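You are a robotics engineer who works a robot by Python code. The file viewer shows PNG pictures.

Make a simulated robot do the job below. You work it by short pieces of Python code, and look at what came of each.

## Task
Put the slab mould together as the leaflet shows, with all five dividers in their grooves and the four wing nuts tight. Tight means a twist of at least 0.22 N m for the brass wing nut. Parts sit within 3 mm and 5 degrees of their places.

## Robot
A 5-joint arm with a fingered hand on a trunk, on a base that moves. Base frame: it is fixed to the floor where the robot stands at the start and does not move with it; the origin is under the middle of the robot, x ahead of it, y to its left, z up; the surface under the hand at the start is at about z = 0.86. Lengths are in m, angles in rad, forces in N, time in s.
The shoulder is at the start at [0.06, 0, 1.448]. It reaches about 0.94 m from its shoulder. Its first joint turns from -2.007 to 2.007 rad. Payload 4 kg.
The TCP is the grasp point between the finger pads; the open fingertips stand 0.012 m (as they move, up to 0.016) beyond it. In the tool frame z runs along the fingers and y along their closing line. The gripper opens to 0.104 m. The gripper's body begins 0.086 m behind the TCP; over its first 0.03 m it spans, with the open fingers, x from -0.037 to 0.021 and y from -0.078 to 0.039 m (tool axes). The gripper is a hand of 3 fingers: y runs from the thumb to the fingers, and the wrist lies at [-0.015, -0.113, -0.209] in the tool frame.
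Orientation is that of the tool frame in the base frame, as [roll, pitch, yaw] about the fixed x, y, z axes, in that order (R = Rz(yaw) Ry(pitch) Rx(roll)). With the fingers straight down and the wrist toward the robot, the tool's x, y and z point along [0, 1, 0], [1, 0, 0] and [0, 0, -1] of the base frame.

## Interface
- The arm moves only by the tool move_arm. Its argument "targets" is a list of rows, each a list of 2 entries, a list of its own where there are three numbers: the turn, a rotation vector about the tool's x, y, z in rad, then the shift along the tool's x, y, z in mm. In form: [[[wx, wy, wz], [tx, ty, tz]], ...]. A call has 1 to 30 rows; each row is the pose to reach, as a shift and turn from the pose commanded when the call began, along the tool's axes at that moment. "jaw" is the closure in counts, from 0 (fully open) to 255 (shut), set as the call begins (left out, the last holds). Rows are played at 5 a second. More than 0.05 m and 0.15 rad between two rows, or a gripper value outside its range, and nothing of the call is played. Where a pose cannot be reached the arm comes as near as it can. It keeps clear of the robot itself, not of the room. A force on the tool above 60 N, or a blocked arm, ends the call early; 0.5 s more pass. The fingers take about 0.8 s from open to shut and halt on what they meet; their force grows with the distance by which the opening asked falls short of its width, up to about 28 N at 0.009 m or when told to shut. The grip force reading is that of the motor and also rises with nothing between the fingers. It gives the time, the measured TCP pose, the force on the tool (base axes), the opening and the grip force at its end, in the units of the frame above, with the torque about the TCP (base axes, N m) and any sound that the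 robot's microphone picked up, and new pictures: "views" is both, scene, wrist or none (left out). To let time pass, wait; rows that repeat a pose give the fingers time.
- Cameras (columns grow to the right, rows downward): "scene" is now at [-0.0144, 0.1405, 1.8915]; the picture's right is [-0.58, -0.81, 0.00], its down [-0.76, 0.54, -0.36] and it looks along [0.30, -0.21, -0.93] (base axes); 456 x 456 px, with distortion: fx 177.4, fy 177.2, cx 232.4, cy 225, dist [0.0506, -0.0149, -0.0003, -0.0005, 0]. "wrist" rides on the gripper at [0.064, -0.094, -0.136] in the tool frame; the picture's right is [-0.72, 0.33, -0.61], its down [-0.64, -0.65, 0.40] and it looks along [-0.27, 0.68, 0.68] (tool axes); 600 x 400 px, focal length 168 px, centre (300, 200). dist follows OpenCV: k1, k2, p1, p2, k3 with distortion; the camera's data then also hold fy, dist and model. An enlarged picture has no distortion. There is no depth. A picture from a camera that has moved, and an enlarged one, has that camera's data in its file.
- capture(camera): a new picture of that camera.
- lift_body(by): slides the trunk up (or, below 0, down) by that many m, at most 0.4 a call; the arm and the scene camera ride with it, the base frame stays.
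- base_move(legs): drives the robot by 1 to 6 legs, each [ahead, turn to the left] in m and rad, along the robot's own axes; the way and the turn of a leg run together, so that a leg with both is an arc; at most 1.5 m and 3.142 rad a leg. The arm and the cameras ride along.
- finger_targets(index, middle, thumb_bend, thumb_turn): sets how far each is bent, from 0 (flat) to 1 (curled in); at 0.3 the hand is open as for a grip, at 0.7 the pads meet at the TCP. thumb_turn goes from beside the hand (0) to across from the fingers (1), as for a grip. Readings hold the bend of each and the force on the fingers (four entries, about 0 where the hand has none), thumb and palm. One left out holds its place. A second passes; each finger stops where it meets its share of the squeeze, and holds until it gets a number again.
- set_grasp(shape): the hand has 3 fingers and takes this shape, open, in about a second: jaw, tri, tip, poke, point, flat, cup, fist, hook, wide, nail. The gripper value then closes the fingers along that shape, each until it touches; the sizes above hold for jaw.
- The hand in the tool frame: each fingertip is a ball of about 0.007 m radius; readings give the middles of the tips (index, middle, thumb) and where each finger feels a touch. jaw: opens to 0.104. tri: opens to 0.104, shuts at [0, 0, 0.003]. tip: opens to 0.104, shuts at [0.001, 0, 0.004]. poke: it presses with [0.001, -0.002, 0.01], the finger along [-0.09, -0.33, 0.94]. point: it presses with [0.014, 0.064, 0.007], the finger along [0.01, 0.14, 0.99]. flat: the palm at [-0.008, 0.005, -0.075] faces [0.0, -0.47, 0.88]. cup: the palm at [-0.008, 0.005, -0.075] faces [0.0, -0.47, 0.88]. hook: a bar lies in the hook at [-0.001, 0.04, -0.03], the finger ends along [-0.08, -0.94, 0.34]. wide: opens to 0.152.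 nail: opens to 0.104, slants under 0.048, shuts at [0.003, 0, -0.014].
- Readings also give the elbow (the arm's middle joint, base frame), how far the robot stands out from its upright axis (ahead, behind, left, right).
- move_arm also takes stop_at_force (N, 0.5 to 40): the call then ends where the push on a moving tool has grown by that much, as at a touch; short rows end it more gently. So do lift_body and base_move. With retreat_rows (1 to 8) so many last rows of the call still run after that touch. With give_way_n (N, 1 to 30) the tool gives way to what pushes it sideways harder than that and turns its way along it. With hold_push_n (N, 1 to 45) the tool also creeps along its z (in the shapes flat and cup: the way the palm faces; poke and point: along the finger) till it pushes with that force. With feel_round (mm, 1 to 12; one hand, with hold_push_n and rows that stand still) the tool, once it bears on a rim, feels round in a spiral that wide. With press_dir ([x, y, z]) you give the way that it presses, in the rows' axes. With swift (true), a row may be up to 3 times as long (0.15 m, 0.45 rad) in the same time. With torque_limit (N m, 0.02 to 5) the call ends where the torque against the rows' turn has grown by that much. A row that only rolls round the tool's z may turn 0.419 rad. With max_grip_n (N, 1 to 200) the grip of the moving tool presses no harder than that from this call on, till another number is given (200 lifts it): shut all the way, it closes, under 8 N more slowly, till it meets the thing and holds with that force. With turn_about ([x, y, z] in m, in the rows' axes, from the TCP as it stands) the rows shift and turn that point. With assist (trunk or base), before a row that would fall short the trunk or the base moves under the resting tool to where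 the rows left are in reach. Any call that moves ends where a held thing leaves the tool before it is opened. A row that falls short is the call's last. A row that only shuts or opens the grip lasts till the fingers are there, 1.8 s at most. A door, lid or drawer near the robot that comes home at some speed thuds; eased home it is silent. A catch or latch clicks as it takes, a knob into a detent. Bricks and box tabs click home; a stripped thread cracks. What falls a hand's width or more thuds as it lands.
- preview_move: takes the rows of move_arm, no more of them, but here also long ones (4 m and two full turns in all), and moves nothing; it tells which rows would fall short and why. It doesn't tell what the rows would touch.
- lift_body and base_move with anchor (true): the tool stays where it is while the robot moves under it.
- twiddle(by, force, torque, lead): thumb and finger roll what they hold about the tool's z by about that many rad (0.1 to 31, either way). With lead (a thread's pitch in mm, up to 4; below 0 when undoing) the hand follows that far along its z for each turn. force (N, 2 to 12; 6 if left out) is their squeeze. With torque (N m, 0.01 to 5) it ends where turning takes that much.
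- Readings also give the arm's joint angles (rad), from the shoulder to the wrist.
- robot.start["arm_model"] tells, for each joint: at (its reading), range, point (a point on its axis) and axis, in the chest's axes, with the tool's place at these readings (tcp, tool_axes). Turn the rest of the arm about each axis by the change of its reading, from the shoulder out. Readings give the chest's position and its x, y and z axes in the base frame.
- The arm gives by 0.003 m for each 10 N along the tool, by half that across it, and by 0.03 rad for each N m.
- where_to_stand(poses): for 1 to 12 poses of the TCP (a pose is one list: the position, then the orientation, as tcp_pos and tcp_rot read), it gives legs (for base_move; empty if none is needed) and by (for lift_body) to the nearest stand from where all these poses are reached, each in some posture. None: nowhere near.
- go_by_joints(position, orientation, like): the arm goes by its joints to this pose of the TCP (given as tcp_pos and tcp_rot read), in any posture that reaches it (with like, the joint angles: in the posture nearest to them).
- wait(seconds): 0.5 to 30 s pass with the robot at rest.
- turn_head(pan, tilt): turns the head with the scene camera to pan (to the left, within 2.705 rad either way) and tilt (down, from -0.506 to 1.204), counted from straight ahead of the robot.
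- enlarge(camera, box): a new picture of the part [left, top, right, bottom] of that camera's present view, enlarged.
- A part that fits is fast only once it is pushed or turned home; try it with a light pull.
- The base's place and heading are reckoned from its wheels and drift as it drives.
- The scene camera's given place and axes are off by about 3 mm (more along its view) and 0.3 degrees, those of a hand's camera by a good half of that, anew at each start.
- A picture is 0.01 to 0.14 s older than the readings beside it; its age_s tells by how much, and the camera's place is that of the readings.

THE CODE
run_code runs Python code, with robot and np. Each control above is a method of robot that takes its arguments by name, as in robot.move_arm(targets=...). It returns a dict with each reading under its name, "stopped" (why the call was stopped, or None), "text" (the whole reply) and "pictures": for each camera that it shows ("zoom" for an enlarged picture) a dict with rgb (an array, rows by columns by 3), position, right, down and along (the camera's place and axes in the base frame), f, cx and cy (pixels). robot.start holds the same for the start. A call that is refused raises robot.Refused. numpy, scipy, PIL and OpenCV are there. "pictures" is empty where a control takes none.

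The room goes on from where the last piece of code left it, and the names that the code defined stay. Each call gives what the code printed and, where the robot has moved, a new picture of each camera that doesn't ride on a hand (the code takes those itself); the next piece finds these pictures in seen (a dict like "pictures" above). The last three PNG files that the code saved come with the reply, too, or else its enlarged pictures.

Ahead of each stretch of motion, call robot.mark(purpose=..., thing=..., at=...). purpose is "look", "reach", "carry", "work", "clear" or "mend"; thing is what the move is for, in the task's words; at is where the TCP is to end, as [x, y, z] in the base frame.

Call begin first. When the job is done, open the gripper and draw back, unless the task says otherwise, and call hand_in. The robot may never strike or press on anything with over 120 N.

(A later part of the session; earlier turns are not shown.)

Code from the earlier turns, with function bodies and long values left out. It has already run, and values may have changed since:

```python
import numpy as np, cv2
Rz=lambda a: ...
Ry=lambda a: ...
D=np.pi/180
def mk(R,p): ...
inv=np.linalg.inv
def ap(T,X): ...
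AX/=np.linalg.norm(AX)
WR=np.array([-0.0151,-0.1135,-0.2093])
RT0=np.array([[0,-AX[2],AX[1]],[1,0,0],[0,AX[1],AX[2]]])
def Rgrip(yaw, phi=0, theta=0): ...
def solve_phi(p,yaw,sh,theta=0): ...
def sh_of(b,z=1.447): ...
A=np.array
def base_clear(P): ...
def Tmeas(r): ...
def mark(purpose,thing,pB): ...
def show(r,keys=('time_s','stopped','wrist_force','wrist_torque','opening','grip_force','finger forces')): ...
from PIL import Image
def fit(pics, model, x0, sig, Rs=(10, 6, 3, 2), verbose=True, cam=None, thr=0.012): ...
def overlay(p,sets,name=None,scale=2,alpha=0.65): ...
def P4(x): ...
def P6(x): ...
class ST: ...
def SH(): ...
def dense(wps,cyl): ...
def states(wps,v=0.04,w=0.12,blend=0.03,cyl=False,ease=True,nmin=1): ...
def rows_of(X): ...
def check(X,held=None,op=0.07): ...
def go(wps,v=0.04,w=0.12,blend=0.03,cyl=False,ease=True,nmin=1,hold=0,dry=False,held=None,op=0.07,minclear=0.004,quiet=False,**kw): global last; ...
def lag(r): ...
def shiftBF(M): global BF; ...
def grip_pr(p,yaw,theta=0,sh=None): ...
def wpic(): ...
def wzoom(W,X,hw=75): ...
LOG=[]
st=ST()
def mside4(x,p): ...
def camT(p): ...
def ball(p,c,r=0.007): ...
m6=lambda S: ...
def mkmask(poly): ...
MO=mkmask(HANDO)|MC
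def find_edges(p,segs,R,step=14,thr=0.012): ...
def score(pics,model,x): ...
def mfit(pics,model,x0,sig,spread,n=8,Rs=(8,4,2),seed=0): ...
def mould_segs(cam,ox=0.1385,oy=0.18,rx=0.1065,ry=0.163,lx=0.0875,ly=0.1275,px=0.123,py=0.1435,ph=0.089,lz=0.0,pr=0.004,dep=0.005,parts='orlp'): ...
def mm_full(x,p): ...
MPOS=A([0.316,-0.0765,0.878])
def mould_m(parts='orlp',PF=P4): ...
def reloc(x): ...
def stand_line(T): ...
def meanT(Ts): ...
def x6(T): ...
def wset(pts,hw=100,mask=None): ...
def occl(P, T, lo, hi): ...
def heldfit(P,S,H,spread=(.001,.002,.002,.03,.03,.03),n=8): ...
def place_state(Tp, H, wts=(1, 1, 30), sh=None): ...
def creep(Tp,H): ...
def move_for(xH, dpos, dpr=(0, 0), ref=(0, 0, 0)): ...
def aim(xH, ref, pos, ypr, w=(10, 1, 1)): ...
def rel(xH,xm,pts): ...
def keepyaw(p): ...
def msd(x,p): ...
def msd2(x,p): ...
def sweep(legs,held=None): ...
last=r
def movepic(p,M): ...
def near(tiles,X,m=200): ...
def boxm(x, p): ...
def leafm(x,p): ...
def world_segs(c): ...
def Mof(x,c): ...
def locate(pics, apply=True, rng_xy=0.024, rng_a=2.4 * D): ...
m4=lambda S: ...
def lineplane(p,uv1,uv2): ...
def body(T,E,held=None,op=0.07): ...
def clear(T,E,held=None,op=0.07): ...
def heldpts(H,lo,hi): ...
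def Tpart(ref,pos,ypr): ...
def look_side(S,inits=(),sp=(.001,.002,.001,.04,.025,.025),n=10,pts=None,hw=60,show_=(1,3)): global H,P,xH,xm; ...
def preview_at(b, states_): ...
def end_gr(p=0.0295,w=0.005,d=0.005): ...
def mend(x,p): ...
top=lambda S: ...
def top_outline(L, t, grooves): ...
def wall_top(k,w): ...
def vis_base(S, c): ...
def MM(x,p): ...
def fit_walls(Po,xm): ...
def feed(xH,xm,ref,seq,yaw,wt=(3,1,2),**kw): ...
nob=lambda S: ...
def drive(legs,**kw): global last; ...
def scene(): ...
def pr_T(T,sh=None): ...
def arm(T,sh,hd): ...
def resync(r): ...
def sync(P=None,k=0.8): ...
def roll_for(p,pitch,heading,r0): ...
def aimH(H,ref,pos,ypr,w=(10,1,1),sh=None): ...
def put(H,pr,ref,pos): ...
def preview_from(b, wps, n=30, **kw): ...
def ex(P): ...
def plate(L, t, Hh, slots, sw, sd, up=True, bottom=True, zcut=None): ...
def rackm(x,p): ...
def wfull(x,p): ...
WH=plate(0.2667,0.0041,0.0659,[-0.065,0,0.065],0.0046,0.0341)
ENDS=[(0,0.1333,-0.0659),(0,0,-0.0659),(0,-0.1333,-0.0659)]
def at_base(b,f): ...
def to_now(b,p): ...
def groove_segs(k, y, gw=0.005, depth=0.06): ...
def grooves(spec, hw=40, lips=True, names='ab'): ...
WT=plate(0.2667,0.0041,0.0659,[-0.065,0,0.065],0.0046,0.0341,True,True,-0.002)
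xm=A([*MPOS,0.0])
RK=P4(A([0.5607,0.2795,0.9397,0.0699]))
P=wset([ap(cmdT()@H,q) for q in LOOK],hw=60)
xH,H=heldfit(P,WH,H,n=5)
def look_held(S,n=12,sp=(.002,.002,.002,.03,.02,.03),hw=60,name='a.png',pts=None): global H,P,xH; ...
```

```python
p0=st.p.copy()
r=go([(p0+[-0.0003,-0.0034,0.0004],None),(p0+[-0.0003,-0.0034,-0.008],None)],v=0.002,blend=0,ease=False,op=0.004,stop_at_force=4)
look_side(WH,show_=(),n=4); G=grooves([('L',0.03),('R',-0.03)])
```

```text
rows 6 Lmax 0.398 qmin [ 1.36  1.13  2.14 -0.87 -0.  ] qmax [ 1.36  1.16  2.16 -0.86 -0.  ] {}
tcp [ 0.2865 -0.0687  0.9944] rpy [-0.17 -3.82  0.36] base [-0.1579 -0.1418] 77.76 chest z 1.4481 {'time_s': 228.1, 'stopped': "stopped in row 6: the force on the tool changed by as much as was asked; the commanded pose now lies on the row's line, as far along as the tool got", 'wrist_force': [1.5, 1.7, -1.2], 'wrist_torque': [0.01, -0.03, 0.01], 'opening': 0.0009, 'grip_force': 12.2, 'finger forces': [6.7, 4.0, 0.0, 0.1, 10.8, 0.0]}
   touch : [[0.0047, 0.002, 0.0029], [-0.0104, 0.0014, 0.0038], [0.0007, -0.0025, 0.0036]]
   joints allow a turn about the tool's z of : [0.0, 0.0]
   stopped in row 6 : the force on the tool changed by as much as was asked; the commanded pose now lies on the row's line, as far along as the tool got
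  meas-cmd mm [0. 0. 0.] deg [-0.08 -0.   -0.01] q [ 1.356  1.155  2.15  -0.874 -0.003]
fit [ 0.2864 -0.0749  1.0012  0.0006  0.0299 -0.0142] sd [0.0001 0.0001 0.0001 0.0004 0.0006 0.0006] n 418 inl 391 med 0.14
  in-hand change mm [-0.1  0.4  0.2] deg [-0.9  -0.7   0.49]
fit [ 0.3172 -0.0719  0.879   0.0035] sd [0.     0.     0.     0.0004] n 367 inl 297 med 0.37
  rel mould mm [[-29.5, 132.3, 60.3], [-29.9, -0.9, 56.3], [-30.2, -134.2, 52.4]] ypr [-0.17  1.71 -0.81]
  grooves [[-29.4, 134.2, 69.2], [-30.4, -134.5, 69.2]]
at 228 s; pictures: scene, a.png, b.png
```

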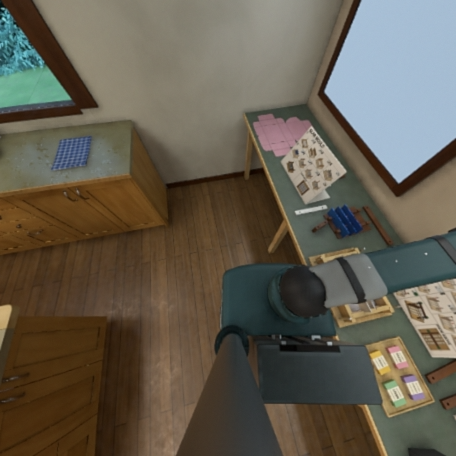

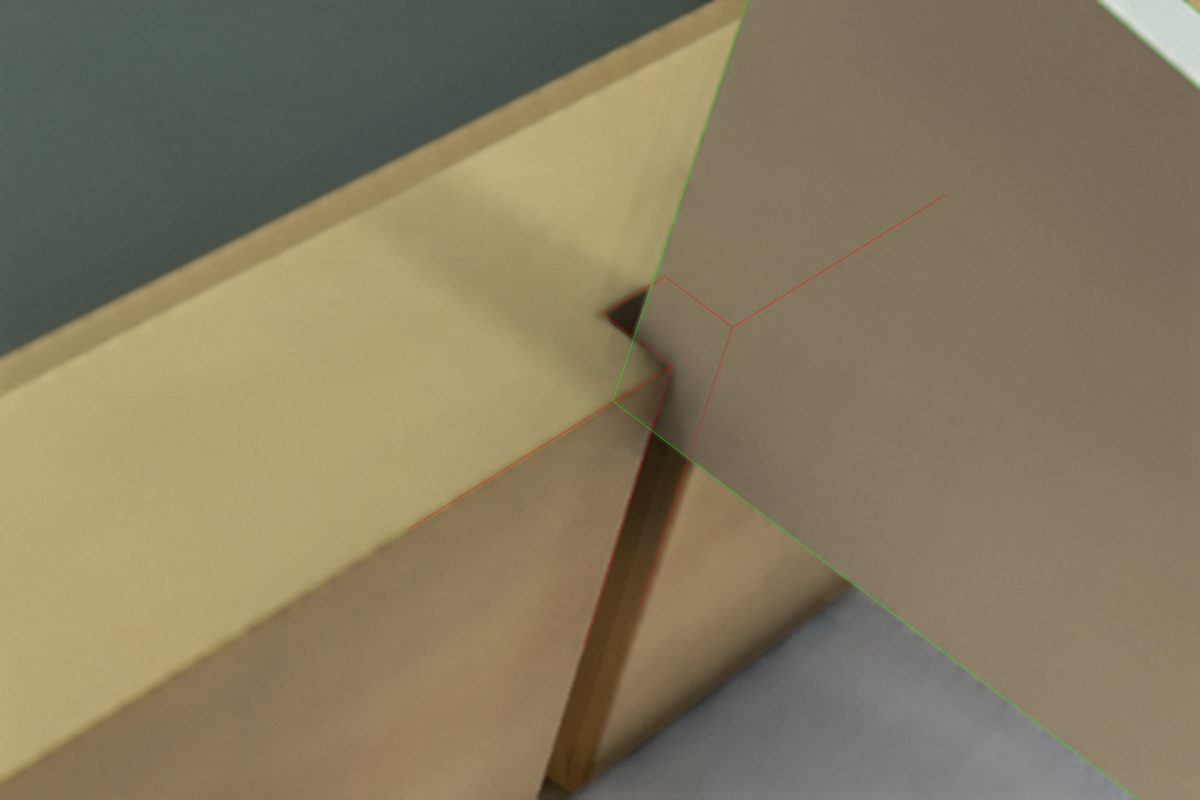

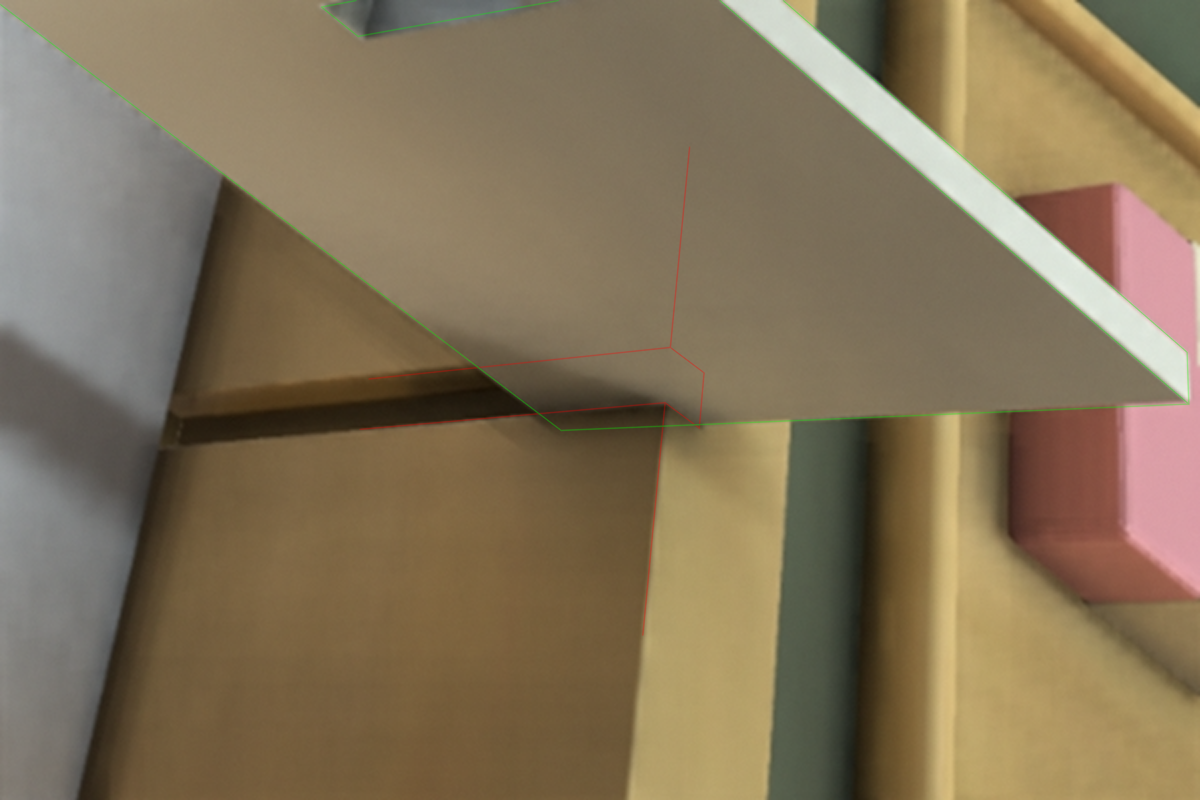

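```python
p0=st.p.copy(); mark('work','white divider',p0+[0,0.003,-0.056])
r=go([(p0+[0.0003,0.001,-0.008],None),(p0+[0.0006,0.0024,-0.040],None),(p0+[0.0007,0.0026,-0.0595],None)],v=0.005,blend=0,ease=False,op=0.004,stop_at_force=6)
look_side(WT,show_=(0,1,4),n=3)
```

```text
rows 12 Lmax 0.437 qmin [ 1.35  1.17  2.   -0.91 -0.  ] qmax [ 1.35  1.33  2.14 -0.88 -0.  ] {}
tcp [ 0.287  -0.0659  0.9366] rpy [ 0.11 -3.99  0.45] base [-0.1583 -0.1426] 77.76 chest z 1.4476 {'time_s': 231.0, 'stopped': None, 'wrist_force': [-0.3, -0.3, 5.2], 'wrist_torque': [0.01, -0.03, 0.02], 'opening': 0.001, 'grip_force': 12.4, 'finger forces': [7.4, 4.3, 0.0, 0.1, 11.8, 0.0]}
   touch : [[0.0052, 0.0024, 0.0029], [-0.0118, 0.002, 0.003], [0.0002, -0.0022, 0.0038]]
   joints allow a turn about the tool's z of : [0.0, 0.0]
  meas-cmd mm [-0.2  0.2  1.7] deg [ 0.2  -0.17 -0.24] q [ 1.351  1.33   2.007 -0.911  0.   ]
fit [ 0.2853 -0.0734  0.9459  0.0215  0.0277  0.0008] sd [0.0002 0.0001 0.0002 0.0019 0.0023 0.0011] n 344 inl 283 med 0.33
  in-hand change mm [-2.   0.2  3.2] deg [-0.4   1.08  1.02]
fit [ 0.317  -0.0719  0.8774  0.0004] sd [0.     0.     0.     0.0003] n 367 inl 314 med 0.27
  rel mould mm [[-34.6, 133.5, 6.3], [-31.8, 0.3, 2.6], [-28.9, -132.9, -1.1]] ypr [1.21 1.59 0.05]
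at 231 s; pictures: scene, a.png, b.png, c.png
```

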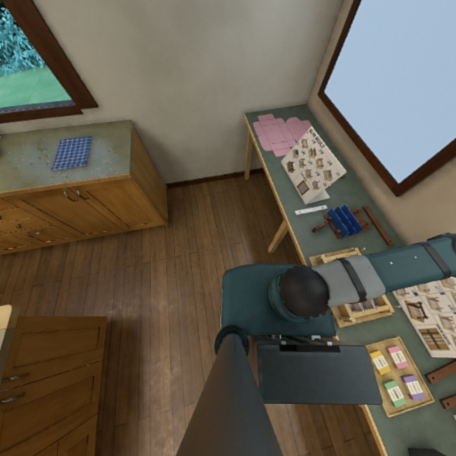

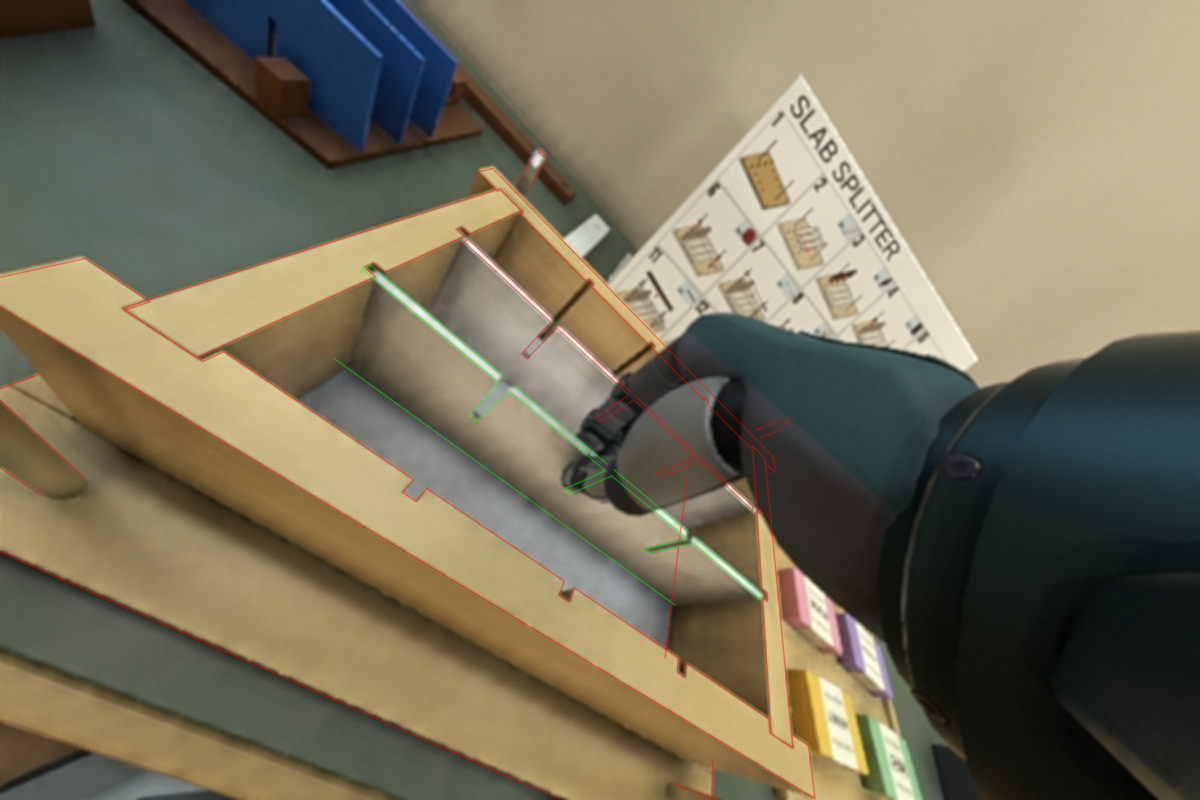

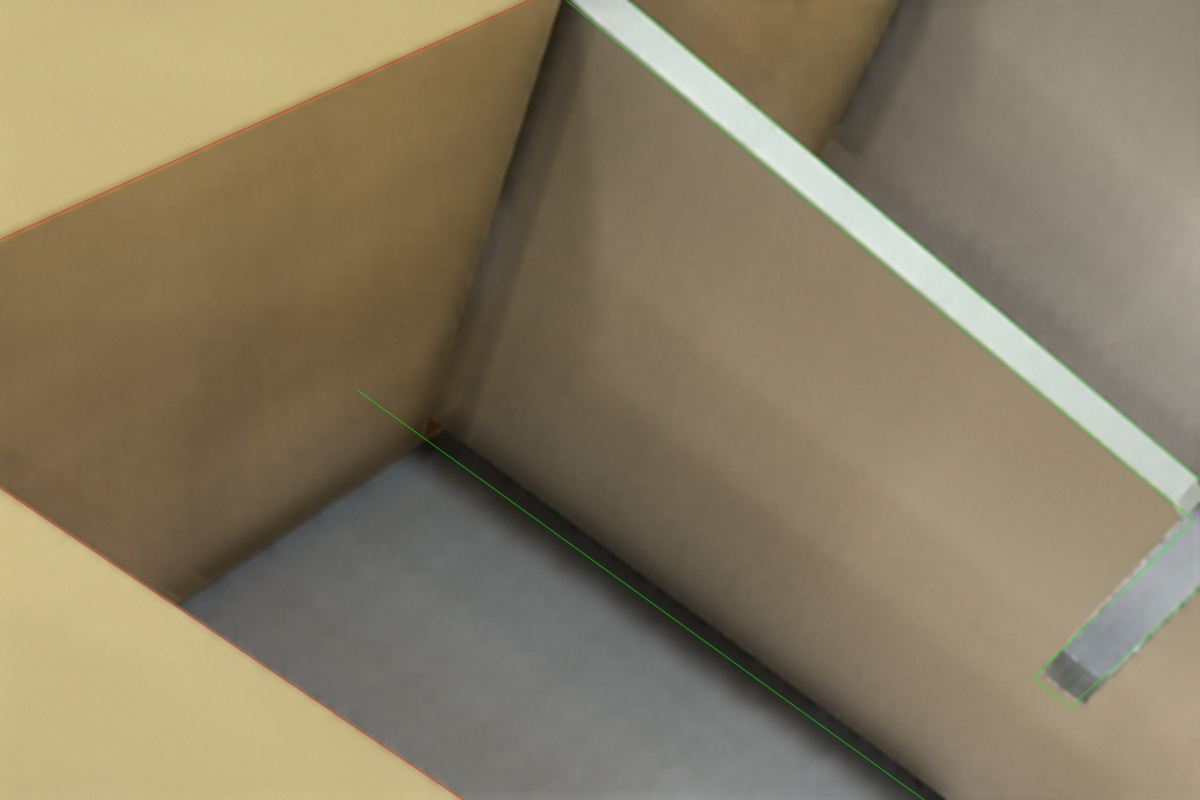

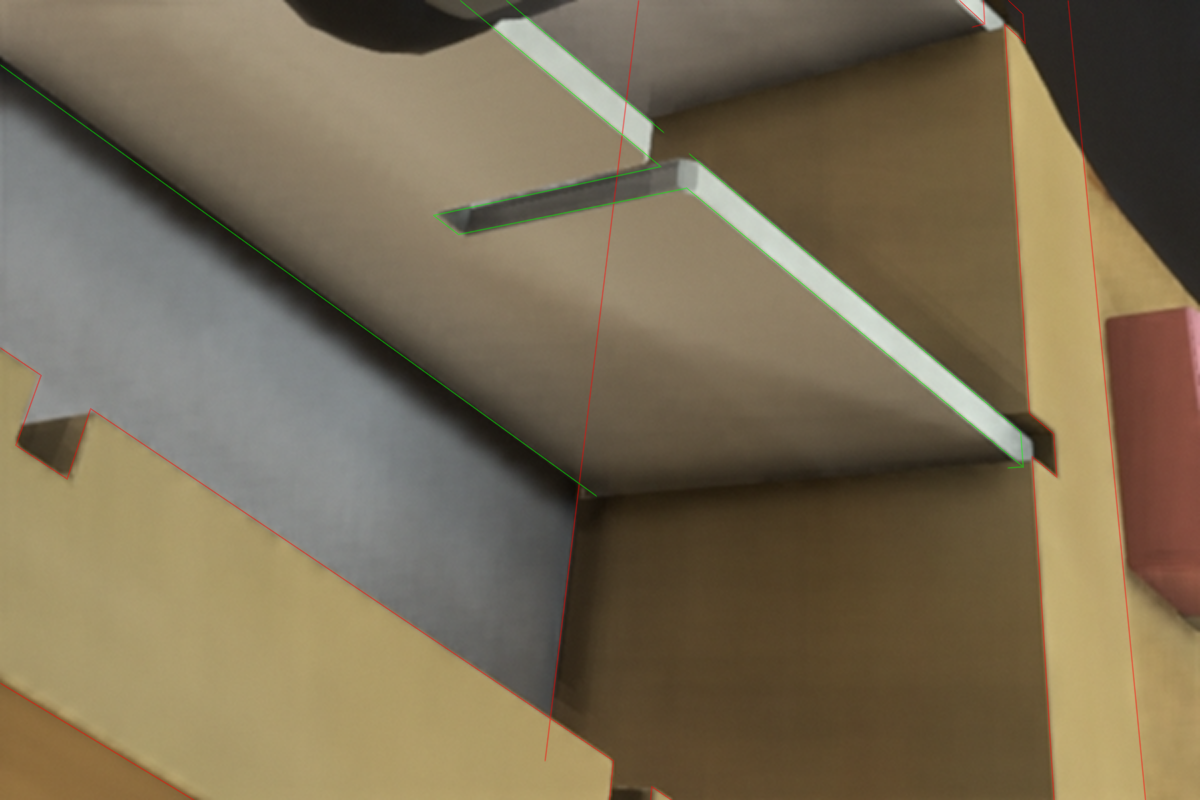

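```python
WT2=plate(0.256,0.0041,0.0659,[-0.065,0,0.065],0.0046,0.0341,True,False,-0.002)[:-0 or None]
WT2=A([s for s in WT2 if not (abs(s[0,1])>0.127 and abs(s[1,1])>0.127)])
x=fit(P,m6(WT2),[*ap(P4(xm),[-0.0303,0,0.0668]),xm[3],0,0],[.002,.002,.003,.002,.02,.005],(4,2,2)); rel(x,xm,[(0,.1333,0),(0,0,0),(0,-.1333,0)])
BL=[ap(RK,[0.045*(i-3),0,0]) for i in range(3)]; print(A(BL).round(4))
TG=[MPOS+[0,y,0.067] for y in(0.065,0,-0.065)]
def ph(p,h,sh,th=4.5*D):
    try: return solve_phi(A(p)-[0,0,0.01],(h-1.5)*D,sh,th)/D
    except: return np.nan
for s in [(0.16,0.06),(0.18,0.06),(0.2,0.06),(0.18,0.09),(0.2,0.09),(0.21,0.07),(0.16,0.12),(0.14,0.14),(0.1,0.18)]:
    sh=A([*s,1.447]); print(s,'pick0',[round(ph(b,4,sh)) for b in BL],'pick180',[round(ph(b,184,sh)) for b in BL],'place-90',A([ph(t,-90,sh) for t in TG]).round(),'place+90',A([ph(t,90,sh) for t in TG]).round())
```

```text
fit [ 0.2864 -0.0727  0.9447  0.0001  0.0034 -0.001 ] sd [0.0002 0.0001 0.0002 0.0018 0.0021 0.0038] n 245 inl 224 med 0.17
  rel mould mm [[-30.6, 132.6, 67.7], [-30.6, -0.7, 67.3], [-30.7, -134.0, 66.8]] ypr [-0.02  0.19 -0.06]
[[0.426  0.2701 0.9397]
 [0.4709 0.2732 0.9397]
 [0.5158 0.2764 0.9397]]
(0.16, 0.06) pick0 [28, 25, 22] pick180 [47, 39, 33] place-90 [nan 43. 30.] place+90 [nan nan 61.]
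(0.18, 0.06) pick0 [31, 26, 23] pick180 [52, 42, 35] place-90 [66. 36. 26.] place+90 [nan nan 52.]
(0.2, 0.06) pick0 [33, 28, 25] pick180 [60, 46, 38] place-90 [50. 29. 21.] place+90 [nan nan 44.]
(0.18, 0.09) pick0 [25, 22, 20] pick180 [44, 36, 30] place-90 [46. 30. 23.] place+90 [nan nan 43.]
(0.2, 0.09) pick0 [28, 24, 21] pick180 [50, 39, 33] place-90 [37. 25. 19.] place+90 [nan 59. 37.]
(0.21, 0.07) pick0 [33, 28, 24] pick180 [61, 46, 38] place-90 [39. 25. 18.] place+90 [nan 67. 38.]
(0.16, 0.12) pick0 [19, 17, 15] pick180 [33, 27, 24] place-90 [44. 31. 24.] place+90 [nan 64. 42.]
(0.14, 0.14) pick0 [15, 13, 12] pick180 [26, 22, 19] place-90 [45. 33. 26.] place+90 [nan 63. 43.]
(0.1, 0.18) pick0 [8, 7, 6] pick180 [15, 13, 12] place-90 [47. 35. 29.] place+90 [nan 62. 44.]
at 231 s; pictures: none, as the robot has not moved
```

```python
src='''
def pr_T(T,sh=None):
    sh=SH() if sh is None else sh
    w=(ap(T,WR)-sh)[:2]; a=T[:3,:3]@AX; d=(T[:3,3]-sh)[:2]
    u=w*np.sign(w@d)+0.3*a[:2]*np.sign(a[:2]@d)*(np.linalg.norm(w)<0.25); yaw=np.arctan2(u[1],u[0])
    a=Rz(yaw).T@a; p=np.arctan2(a[0],a[2])%(2*np.pi)
    M=Ry(p).T@Rz(yaw).T@T[:3,:3]@RT0.T
    return np.array([p,np.arctan2(M[1,0],M[0,0])]),yaw
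'''
exec(src); open('lib18.py','w').write(src)
def gstate(p,h,b,dz=0.0,z=1.447):
    sh=sh_of(b,z); q=A(p)+[0,0,-0.0085]; pr,f=grip_pr(q,(h-1.5)*D,4.5*D,sh); return q+[0,0,dz],pr,f/D
b=A([0.13,0.085,0.0]); print(base_clear(A([b])))
for i,j in((0,1),(2,2)):
    p1,pr1,f1=gstate(BL[i],4,b); p2,pr2,f2=gstate(TG[j],-90,b); print(i,j,f1,f2,pr1,pr2)
    preview_from(b,[(p1+[0,0,0.09],pr1),(p1,pr1)],n=20)
    preview_from(b,[(p2+[0,0,0.09],pr2),(p2,pr2)],n=20)
```

```text
(array([0.0065]), array([0.053]))
0 1 27.298853381238697 28.217287035525423 [2.292  0.6546] [2.2841 0.673 ]
rows 20 Lmax 0.430 qmin [-0.55  1.3   2.03 -1.57  0.03] qmax [ 1.26  1.62  2.49 -0.93  0.65] {'splitter leaflet': 0.019}
   every row is in reach
rows 12 Lmax 0.413 qmin [ 1.07  1.32  2.09 -1.95  0.07] qmax [ 1.31  1.84  2.59 -1.    0.67] {}
   would fall short: row 8, 9, 10 (row 8: the arm would meet the robot's body; short by 0.009 m and 0.017 rad; another posture of the arm reaches the last pose; with assist the robot looks for a place from which the rows are in reach)
   at [ 0.326 -0.117  1.011  2.309  0.559]
2 2 20.786812248655906 21.27641989246123 [2.3422 0.5161] [2.3388 0.527 ]
rows 20 Lmax 0.432 qmin [-0.45  1.18  2.02 -1.24  0.02] qmax [ 1.26  1.46  2.35 -0.92  0.52] {'splitter leaflet': -0.007}
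   every row is in reach
rows 9 Lmax 0.408 qmin [ 1.18  1.29  2.11 -1.64  0.08] qmax [ 1.32  1.64  2.55 -1.    0.53] {}
   every row is in reach
at 231 s; pictures: scene
```

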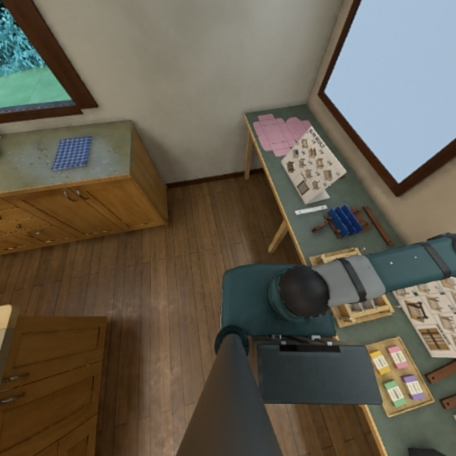

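```python
def preview_z(b,wps,dz,n=30,**kw): preview_from(b,[(A(p)-[0,0,dz],pr) for p,pr in wps],n,**kw)
for b in (A([0.13,0.085,0.0]),A([0.125,0.08,-0.15])):
  print('base',b,base_clear(A([b])))
  for i,j in((0,1),(2,2)):
    p1,pr1,f1=gstate(BL[i],4,b); p2,pr2,f2=gstate(TG[j],-90,b); print(i,j,round(f1,1),round(f2,1))
    preview_z(b,[(p1+[0,0,0.105],pr1),(p2+[0,0,0.1],pr2),(p2,pr2)],0.027,n=30)
    preview_z(b,[(p2+[0,0,0.085],pr2),(p2,pr2)],0.027,n=30)
```

```text
base [0.13  0.085 0.   ] (array([0.0065]), array([0.053]))
0 1 27.3 28.2
rows 30 Lmax 0.430 qmin [-0.45  1.31  2.03 -1.94  0.03] qmax [ 1.26  1.89  2.55 -0.93  0.67] {'splitter leaflet': 0.017}
   would fall short: row 25, 26, 27, 28, 29 (row 25: the arm would meet the robot's body; short by 0.034 m and 0.157 rad; another posture of the arm reaches the last pose; with assist the robot looks for a place from which the rows are in reach)
   at [ 0.392 -0.024  1.009  2.286  0.668]
rows 12 Lmax 0.415 qmin [ 1.07  1.33  2.08 -1.93  0.07] qmax [ 1.31  1.89  2.49 -1.    0.67] {}
   every row is in reach
2 2 20.8 21.3
rows 30 Lmax 0.432 qmin [-0.43  1.22  2.02 -1.64  0.02] qmax [ 1.26  1.71  2.52 -0.92  0.53] {'splitter leaflet': -0.006}
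   would fall short: row 25, 26, 27, 28, 29 (row 25: the arm would meet the robot's body; short by 0.014 m and 0.052 rad; another posture of the arm reaches the last pose; with assist the robot looks for a place from which the rows are in reach)
   at [ 0.417 -0.093  1.009  2.34   0.524]
rows 9 Lmax 0.412 qmin [ 1.18  1.33  2.09 -1.64  0.08] qmax [ 1.32  1.71  2.47 -1.    0.53] {}
   every row is in reach
base [ 0.125  0.08  -0.15 ] (array([0.0124]), array([0.0388]))
0 1 29.1 32.1
rows 30 Lmax 0.431 qmin [-0.72  1.31  2.03 -2.02  0.03] qmax [ 1.26  1.95  2.53 -0.93  0.75] {'splitter leaflet': 0.02}
   would fall short: row 27, 28 (row 27: the arm would meet the robot's body; short by 0.029 m and 0.14 rad; another posture of the arm reaches the last pose; with assist the robot looks for a place from which the rows are in reach)
   at [ 0.349 -0.06   1.009  2.252  0.742]
rows 14 Lmax 0.419 qmin [ 0.87  1.33  2.07 -2.01  0.06] qmax [ 1.3   1.95  2.48 -0.99  0.75] {}
   every row is in reach
2 2 22.2 23.6
rows 30 Lmax 0.433 qmin [-0.57  1.22  2.02 -1.68  0.02] qmax [ 1.26  1.75  2.54 -0.92  0.58] {'splitter leaflet': -0.006}
   would fall short: row 26, 27, 28, 29 (row 26: the arm would meet the robot's body; short by 0.01 m and 0.035 rad; another posture of the arm reaches the last pose; with assist the robot looks for a place from which the rows are in reach)
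   at [ 0.391 -0.112  1.009  2.324  0.572]
rows 11 Lmax 0.417 qmin [ 0.99  1.33  2.08 -1.7   0.06] qmax [ 1.3   1.75  2.48 -0.99  0.58] {}
   every row is in reach
at 231 s; pictures: scene
```

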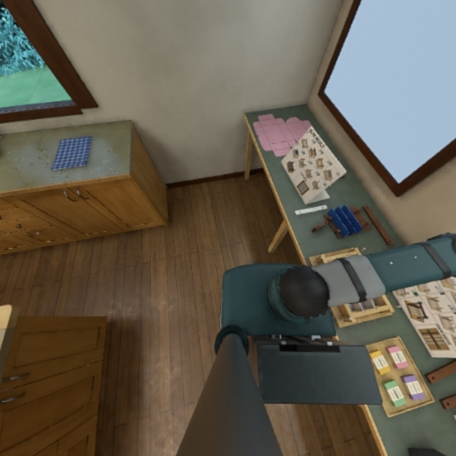

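```python
sh=SH(); print('here',[round(ph(b,4,sh),1) for b in BL])
def pb(p,h,sh):
    try: return round(solve_phi(A(p),h*D,sh,2*D)/D,1)
    except: return np.nan
for s in [(0.16,0.04),(0.17,0.06),(0.18,0.04),(0.18,0.07),(0.19,0.02),(0.19,0.05),(0.19,0.075),(0.2,0.0)]:
    sh=A([*s,1.447]); print(s,'blue',[round(ph(b,4,sh),1) for b in BL],'->right',round(ph(TG[2],-90,sh),1),'| bar1',pb([0.687,0.216,0.87],0,sh),'-> right end',pb([0.316,-0.2203,0.955],-90,sh),pb([0.316,-0.2203,0.955],90,sh),'| bar3',pb([0.6045,-0.605,0.87],-90,sh),'r %.2f'%np.hypot(0.6045-s[0],-0.605-s[1]))
for j in (0,1):
  for f in (19,21,23,25):
    T=mk(Rgrip(-91.5*D,f*D,4.5*D),TG[j]-[0,0,0.0085]); o,e=stand_line(T); out=[]
    for k in (0.74,0.78,0.82):
        s=o-e*k; b=A([s[0]-0.06*np.cos(0.7),s[1]-0.06*np.sin(0.7),0.7]); out.append((k,s[:2].round(3).tolist(),round(base_clear(A([b]))[0][0],3),round(np.linalg.norm(ap(T,WR)-[s[0],s[1],1.33]),3)))
    print(j,f,'hd %.1f'%(np.arctan2(e[1],e[0])/D),out)
```

```text
here [24.4, 22.7, 21.3]
(0.16, 0.04) blue [31.6, 27.6, 24.5] ->right 33.0 | bar1 12.8 -> right end 21.5 37.4 | bar3 29.4 r 0.78
(0.17, 0.06) blue [29.4, 25.6, 22.7] ->right 27.8 | bar1 11.4 -> right end 18.6 31.8 | bar3 27.7 r 0.79
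(0.18, 0.04) blue [34.1, 29.4, 26.0] ->right 28.0 | bar1 13.3 -> right end 18.3 32.6 | bar3 27.9 r 0.77
(0.18, 0.07) blue [28.8, 25.0, 22.1] ->right 24.6 | bar1 10.8 -> right end 16.6 28.4 | bar3 26.6 r 0.80
(0.19, 0.02) blue [39.4, 33.6, 29.4] ->right 28.2 | bar1 15.3 -> right end 18.0 33.6 | bar3 28.0 r 0.75
(0.19, 0.05) blue [33.7, 28.9, 25.4] ->right 24.5 | bar1 12.7 -> right end 16.2 28.9 | bar3 26.7 r 0.78
(0.19, 0.075) blue [29.1, 25.1, 22.1] ->right 22.1 | bar1 10.6 -> right end 15.0 25.9 | bar3 25.7 r 0.80
(0.2, 0.0) blue [45.4, 38.2, 33.2] ->right 28.5 | bar1 17.4 -> right end 17.6 34.8 | bar3 28.2 r 0.73
0 19 hd -70.0 [(0.74, [0.035, 0.674], np.float64(-0.049), np.float64(0.627)), (0.78, [0.021, 0.711], np.float64(-0.014), np.float64(0.664)), (0.82, [0.007, 0.749], np.float64(0.023), np.float64(0.703))]
0 21 hd -68.0 [(0.74, [0.01, 0.663], np.float64(-0.036), np.float64(0.624)), (0.78, [-0.005, 0.7], np.float64(-0.002), np.float64(0.662)), (0.82, [-0.02, 0.737], np.float64(0.034), np.float64(0.7))]
0 23 hd -66.1 [(0.74, [-0.013, 0.652], np.float64(-0.023), np.float64(0.622)), (0.78, [-0.029, 0.689], np.float64(0.01), np.float64(0.66)), (0.82, [-0.045, 0.725], np.float64(0.045), np.float64(0.698))]
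0 25 hd -64.3 [(0.74, [-0.034, 0.641], np.float64(-0.01), np.float64(0.62)), (0.78, [-0.052, 0.677], np.float64(0.023), np.float64(0.658)), (0.82, [-0.069, 0.713], np.float64(0.057), np.float64(0.695))]
1 19 hd -70.0 [(0.74, [0.035, 0.609], np.float64(-0.086), np.float64(0.627)), (0.78, [0.021, 0.646], np.float64(-0.055), np.float64(0.664)), (0.82, [0.007, 0.684], np.float64(-0.022), np.float64(0.703))]
1 21 hd -68.0 [(0.74, [0.01, 0.598], np.float64(-0.069), np.float64(0.624)), (0.78, [-0.005, 0.635], np.float64(-0.039), np.float64(0.662)), (0.82, [-0.02, 0.672], np.float64(-0.007), np.float64(0.7))]
1 23 hd -66.1 [(0.74, [-0.013, 0.587], np.float64(-0.051), np.float64(0.622)), (0.78, [-0.029, 0.624], np.float64(-0.022), np.float64(0.66)), (0.82, [-0.045, 0.66], np.float64(0.009), np.float64(0.698))]
1 25 hd -64.3 [(0.74, [-0.034, 0.576], np.float64(-0.034), np.float64(0.62)), (0.78, [-0.052, 0.612], np.float64(-0.006), np.float64(0.658)), (0.82, [-0.069, 0.648], np.float64(0.024), np.float64(0.695))]
at 231 s; pictures: none, as the robot has not moved
```

```python
src='''
def trunk(by,**kw):
    global last
    z0=last['chest position'][2]; r=robot.lift_body(by=by,**kw); last=r; LOG.append(r['text'])
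    if not kw.get('anchor'): st.p=st.p+[0,0,by]
    show(r,('time_s','stopped','wrist_force','opening')); lag(r); return r
'''
exec(src); open('lib19.py','w').write(src)
sync(P,0.5); M=reloc(xm); xm=A([*MPOS,0.0])
EXTRA=[ap(P4([x_,-0.0005,0.0668,0]),WT2) for x_ in(0.0295,-0.0305)]
Tb1=mk(Rz(0.072),BL[0]); g=ap(Tb1,[0,0.0025,0.034]); pr,phi=grip_pr(g,0.072-1.5*D,4.5*D); print(g,pr,phi/D)
mark('clear','white divider',st.p+[0,0,0.07])
r=go([(st.p,None)],nmin=2,jaw=206,quiet=True)
mark('reach','blue divider',g-[0,0,0.04])
r=go([(st.p+[0,0,0.07],None),(A([0.35,0.05,1.06]),(st.pr+pr)/2),(g+[0,0,0.11],pr)],v=0.042,blend=0.03,op=0.02)
r=trunk(-0.11)
BLU=plate(0.1858,0.0041,0.0659,[-0.03,0.03],0.0046,0.034,False)
P=wset([ap(Tb1,q) for q in[(0,0.08,-0.03),(0,0.025,-0.04),(0,-0.03,-0.04),(0,-0.08,-0.03)]],hw=60,mask=MO)
for i,n in zip((0,1,4),'abc'): overlay(P[i],[ap(Tb1,BLU)],n+'.png',alpha=0.4)
```

```text
sync mm [0.2 0.  1.7]
[0.4258 0.2726 0.9737] [2.3131 0.6016] 24.731162677722207
rows 14 Lmax 0.551 qmin [ 0.84  1.01  1.54 -0.9  -0.  ] qmax [ 1.35  1.28  2.17 -0.36  0.6 ] {}
tcp [0.4255 0.274  1.0819] rpy [24.6  -4.36  2.74] base [-0.1589 -0.1471] 77.74 chest z 1.4475 {'time_s': 236.6, 'stopped': None, 'wrist_force': [0.3, 0.3, -0.3], 'wrist_torque': [0.01, -0.02, 0.0], 'opening': 0.0204, 'grip_force': 0.0, 'finger forces': [0.0, 0.0, 0.0, 0.1, 0.1, 0.0]}
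   joints allow a turn about the tool's z of : [0.0, 0.0]
  meas-cmd mm [-0.4  1.4 -1.8] deg [-0.14  0.14  0.11] q [ 0.841  1.14   1.534 -0.358  0.599]
tcp [0.4255 0.2733 0.9714] rpy [24.6  -4.36  2.74] base [-0.159  -0.1463] 77.74 chest z 1.3372 {'time_s': 238.6, 'stopped': None, 'wrist_force': [0.0, 0.8, -0.5], 'opening': 0.0204}
  meas-cmd mm [-0.3  0.8 -2.3] deg [-0.14  0.14  0.11] q [ 0.84   1.136  1.536 -0.358  0.599]
at 239 s; pictures: scene, a.png, b.png, c.png
```

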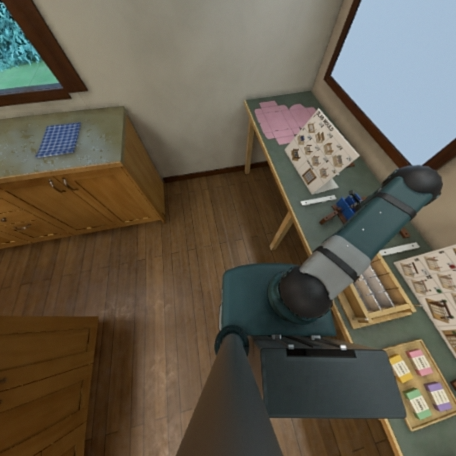

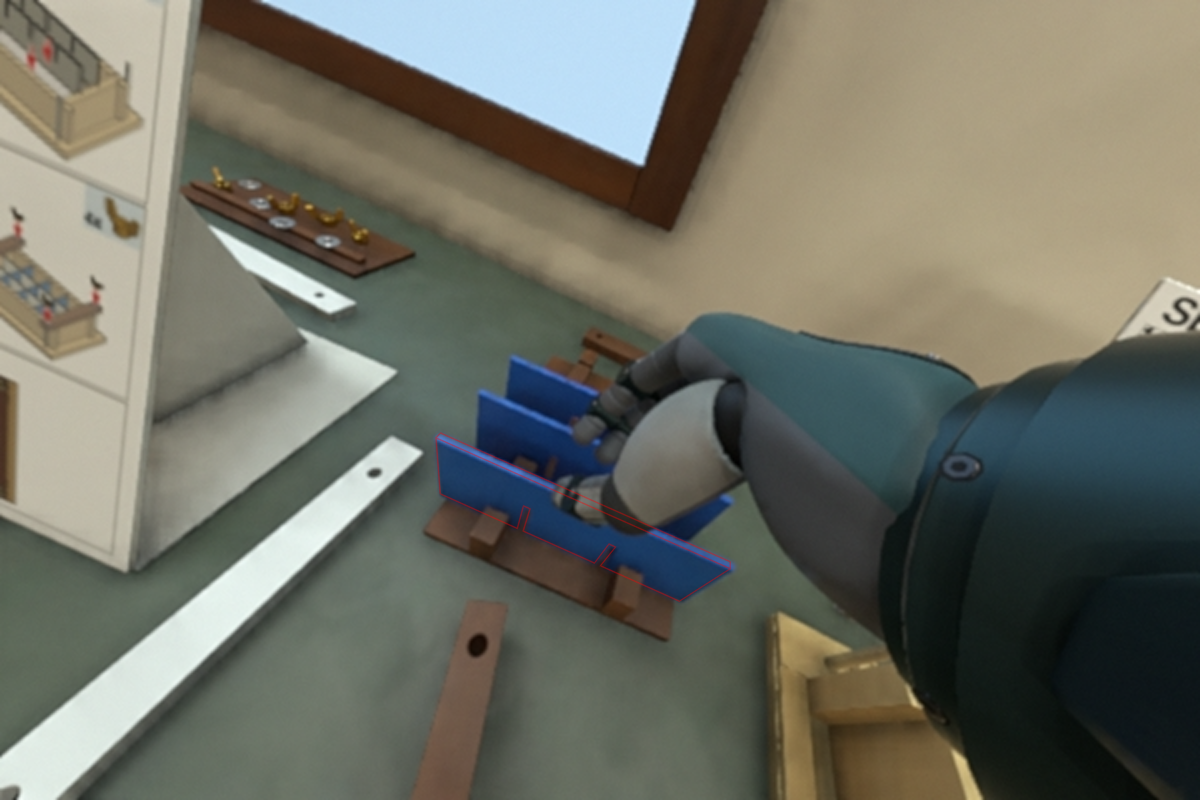

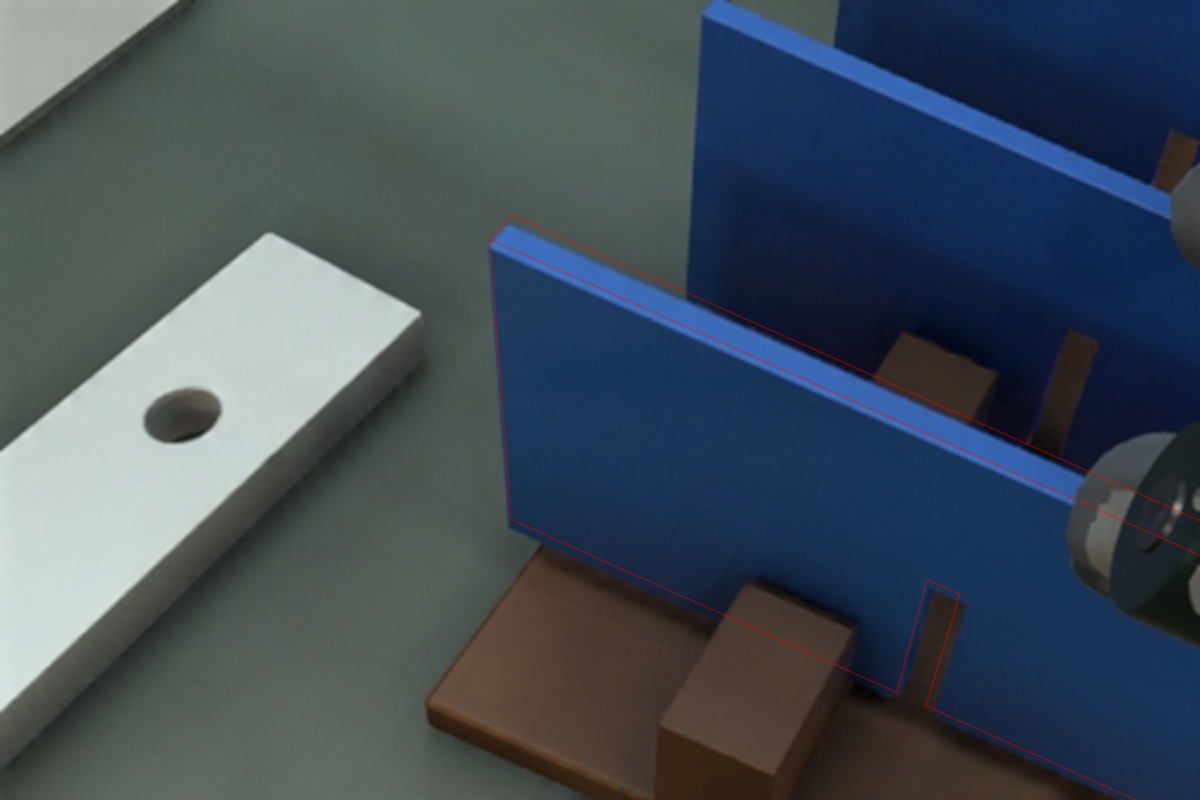

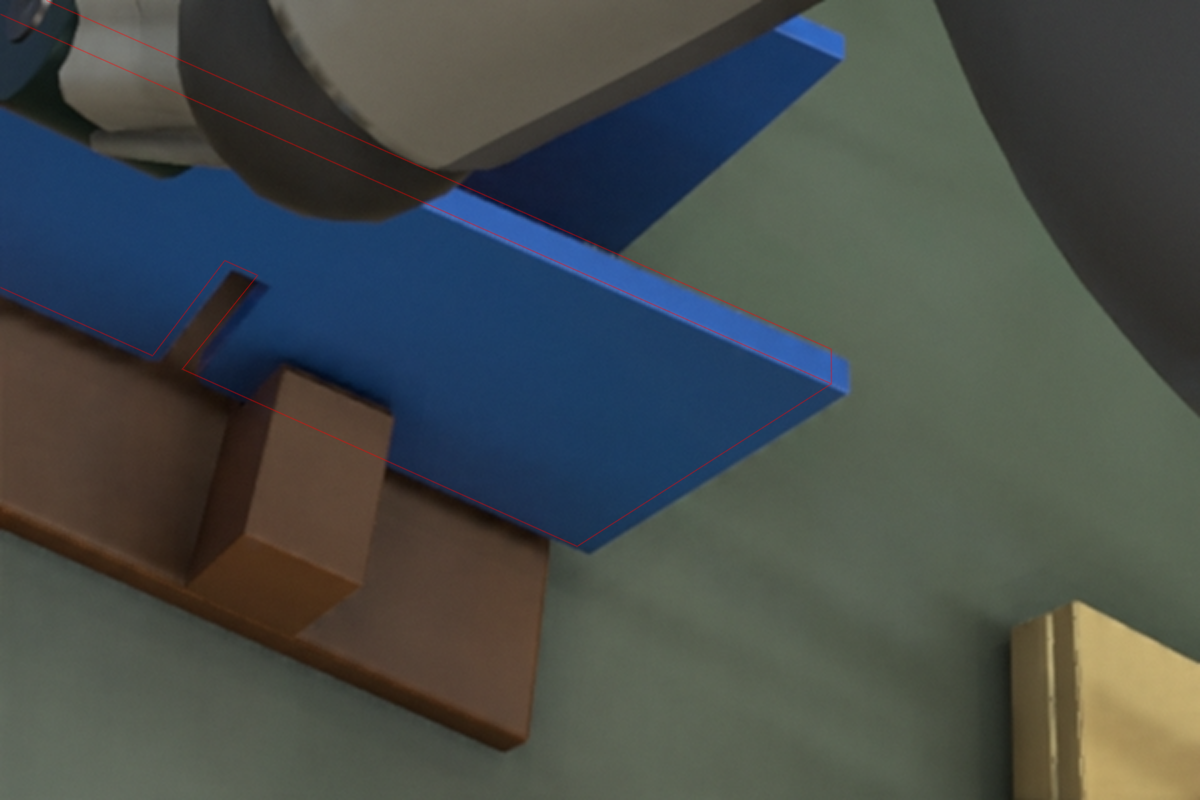

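```python
def bfull(x,p): return ap(P6(x[:6]),plate(x[6],x[7],0.0659,[-0.03,0.03],x[8],x[9],False))
xb=fit(P,bfull,np.r_[BL[0],0.072,0,0,0.1858,0.0041,0.0046,0.034],[.01,.01,.005,.03,.005,.01,.002,.001,.002,.005],(16,9,5,3,2)); print((xb*1000).round(2))
overlay(P[4],[bfull(xb,0)],'b.png',alpha=0.4)
# the tray of washers and nuts is in view from here too
Zt=[wzoom(P[0],A([0.64,y_,0.87]),30) for y_ in(0.70,0.80)]; TRAYV=Zt
Image.fromarray(Zt[0]['rgb']).resize((1200,800),Image.BICUBIC).save('c.png')
Tb1=P4(xb[:4]); sync(P,0.6)
g=ap(Tb1,[0.0003,0.0025,-0.0068]); pr,phi=grip_pr(g,xb[3]-1.5*D,4.5*D); print(g,phi/D)
r=go([(g+[0,0,0.018],pr),(g,pr)],v=0.016,blend=0.006,op=0.02)
r=go([(st.p,None)],jaw=255,max_grip_n=12,quiet=True); show(r); print(r['fingertips'])
H=inv(Tmeas(r))@Tb1
mark('carry','blue divider',TG[0])
BLU=plate(xb[6],xb[7],0.0659,[-0.03,0.03],xb[8],xb[9],False); PART=BLU
LOOK=[(0,0.08,-0.045),(0,0.025,-0.045),(0,-0.03,-0.045),(0,-0.08,-0.045)]; BOX=((-0.002,-0.093,-0.066),(0.002,0.093,0)); ENDS=[(0,xb[6]/2,-0.0659),(0,0,-0.0659),(0,-xb[6]/2,-0.0659)]
HP=heldpts(H,*BOX)
r=go([(st.p+[0,0,0.045],None),(st.p+[0,0,0.11],None)],v=0.03,blend=0.015,held=HP,op=0.004)
look_held(BLU)
```

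```text
fit [0.4254 0.2686 0.9396 0.0774 0.0025 0.0039 0.1869 0.0041 0.0049 0.0341] sd [0.0003 0.0001 0.0005 0.0011 0.0019 0.0014 0.0005 0.     0.0001 0.0003] n 347 inl 334 med 0.14
[425.42 268.63 939.61  77.39   2.5    3.92 186.89   4.13   4.88  34.06]
  sync mm [-0.1  1.8 -1.5]
[0.4255 0.2711 0.9328] 24.303516951047826
rows 5 Lmax 0.566 qmin [ 0.84  1.15  1.47 -0.39  0.59] qmax [ 0.84  1.24  1.53 -0.36  0.6 ] {}
tcp [0.4256 0.2714 0.9317] rpy [24.14 -4.37  2.89] base [-0.1589 -0.1462] 77.74 chest z 1.3373 {'time_s': 239.8, 'stopped': None, 'wrist_force': [0.8, 0.4, -1.2], 'wrist_torque': [0.01, -0.01, -0.02], 'opening': 0.0204, 'grip_force': 0.2, 'finger forces': [0.0, 0.0, 0.0, 0.0, 0.0, 0.1]}
   joints allow a turn about the tool's z of : [0.0, 0.0]
  meas-cmd mm [ 0.1  0.3 -1.1] deg [-0.17  0.12 -0.05] q [ 0.843  1.236  1.468 -0.384  0.592]
tcp [0.4256 0.2713 0.9316] rpy [24.14 -4.37  2.89] base [-0.1589 -0.1462] 77.74 chest z 1.3372 {'time_s': 241.1, 'stopped': None, 'wrist_force': [-0.1, 0.3, 0.6], 'wrist_torque': [0.03, 0.0, 0.02], 'opening': 0.001, 'grip_force': 12.0, 'finger forces': [3.6, 3.3, 0.1, 0.0, 6.7, 0.0]}
   mean force : [0.1, 0.09, 0.3]
   touch : [[0.0066, 0.0019, 0.0025], [-0.0114, 0.0013, 0.004], [0.0004, -0.0026, 0.0033]]
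   joints allow a turn about the tool's z of : [0.0, 0.0]
[[0.006, 0.0059, 0.0048], [-0.0115, 0.0061, 0.0036], [-0.0006, -0.0088, 0.0029]]
rows 6 Lmax 0.562 qmin [ 0.84  0.96  1.48 -0.38  0.59] qmax [ 0.84  1.21  1.63 -0.27  0.59] {}
tcp [0.4255 0.2713 1.0418] rpy [24.08 -4.37  2.84] base [-0.159  -0.1463] 77.74 chest z 1.3373 {'time_s': 243.0, 'stopped': None, 'wrist_force': [0.5, -0.2, -0.1], 'wrist_torque': [-0.02, -0.02, 0.0], 'opening': 0.0009, 'grip_force': 12.1, 'finger forces': [6.2, 4.3, 0.0, 0.1, 10.4, 0.0]}
   touch : [[0.0059, 0.002, 0.0029], [-0.0104, 0.0008, 0.0041], [0.0, -0.0019, 0.0027]]
   joints allow a turn about the tool's z of : [0.0, 0.0]
  meas-cmd mm [-0.1  0.1 -1. ] deg [-0.23  0.11 -0.11] q [ 0.843  0.963  1.632 -0.274  0.592]
fit [0.4256 0.2671 1.0497 0.0529 0.0273 0.0162] sd [0.0001 0.0001 0.0001 0.001  0.0013 0.0007] n 383 inl 367 med 0.20
  scores [296, 296, 296] in-hand change mm [ 0.2 -1.6 -0.2] deg [ 1.51  0.86 -1.4 ] ypr [3.03 1.56 0.93]
at 243 s; pictures: scene, b.png, c.png, a.png
```

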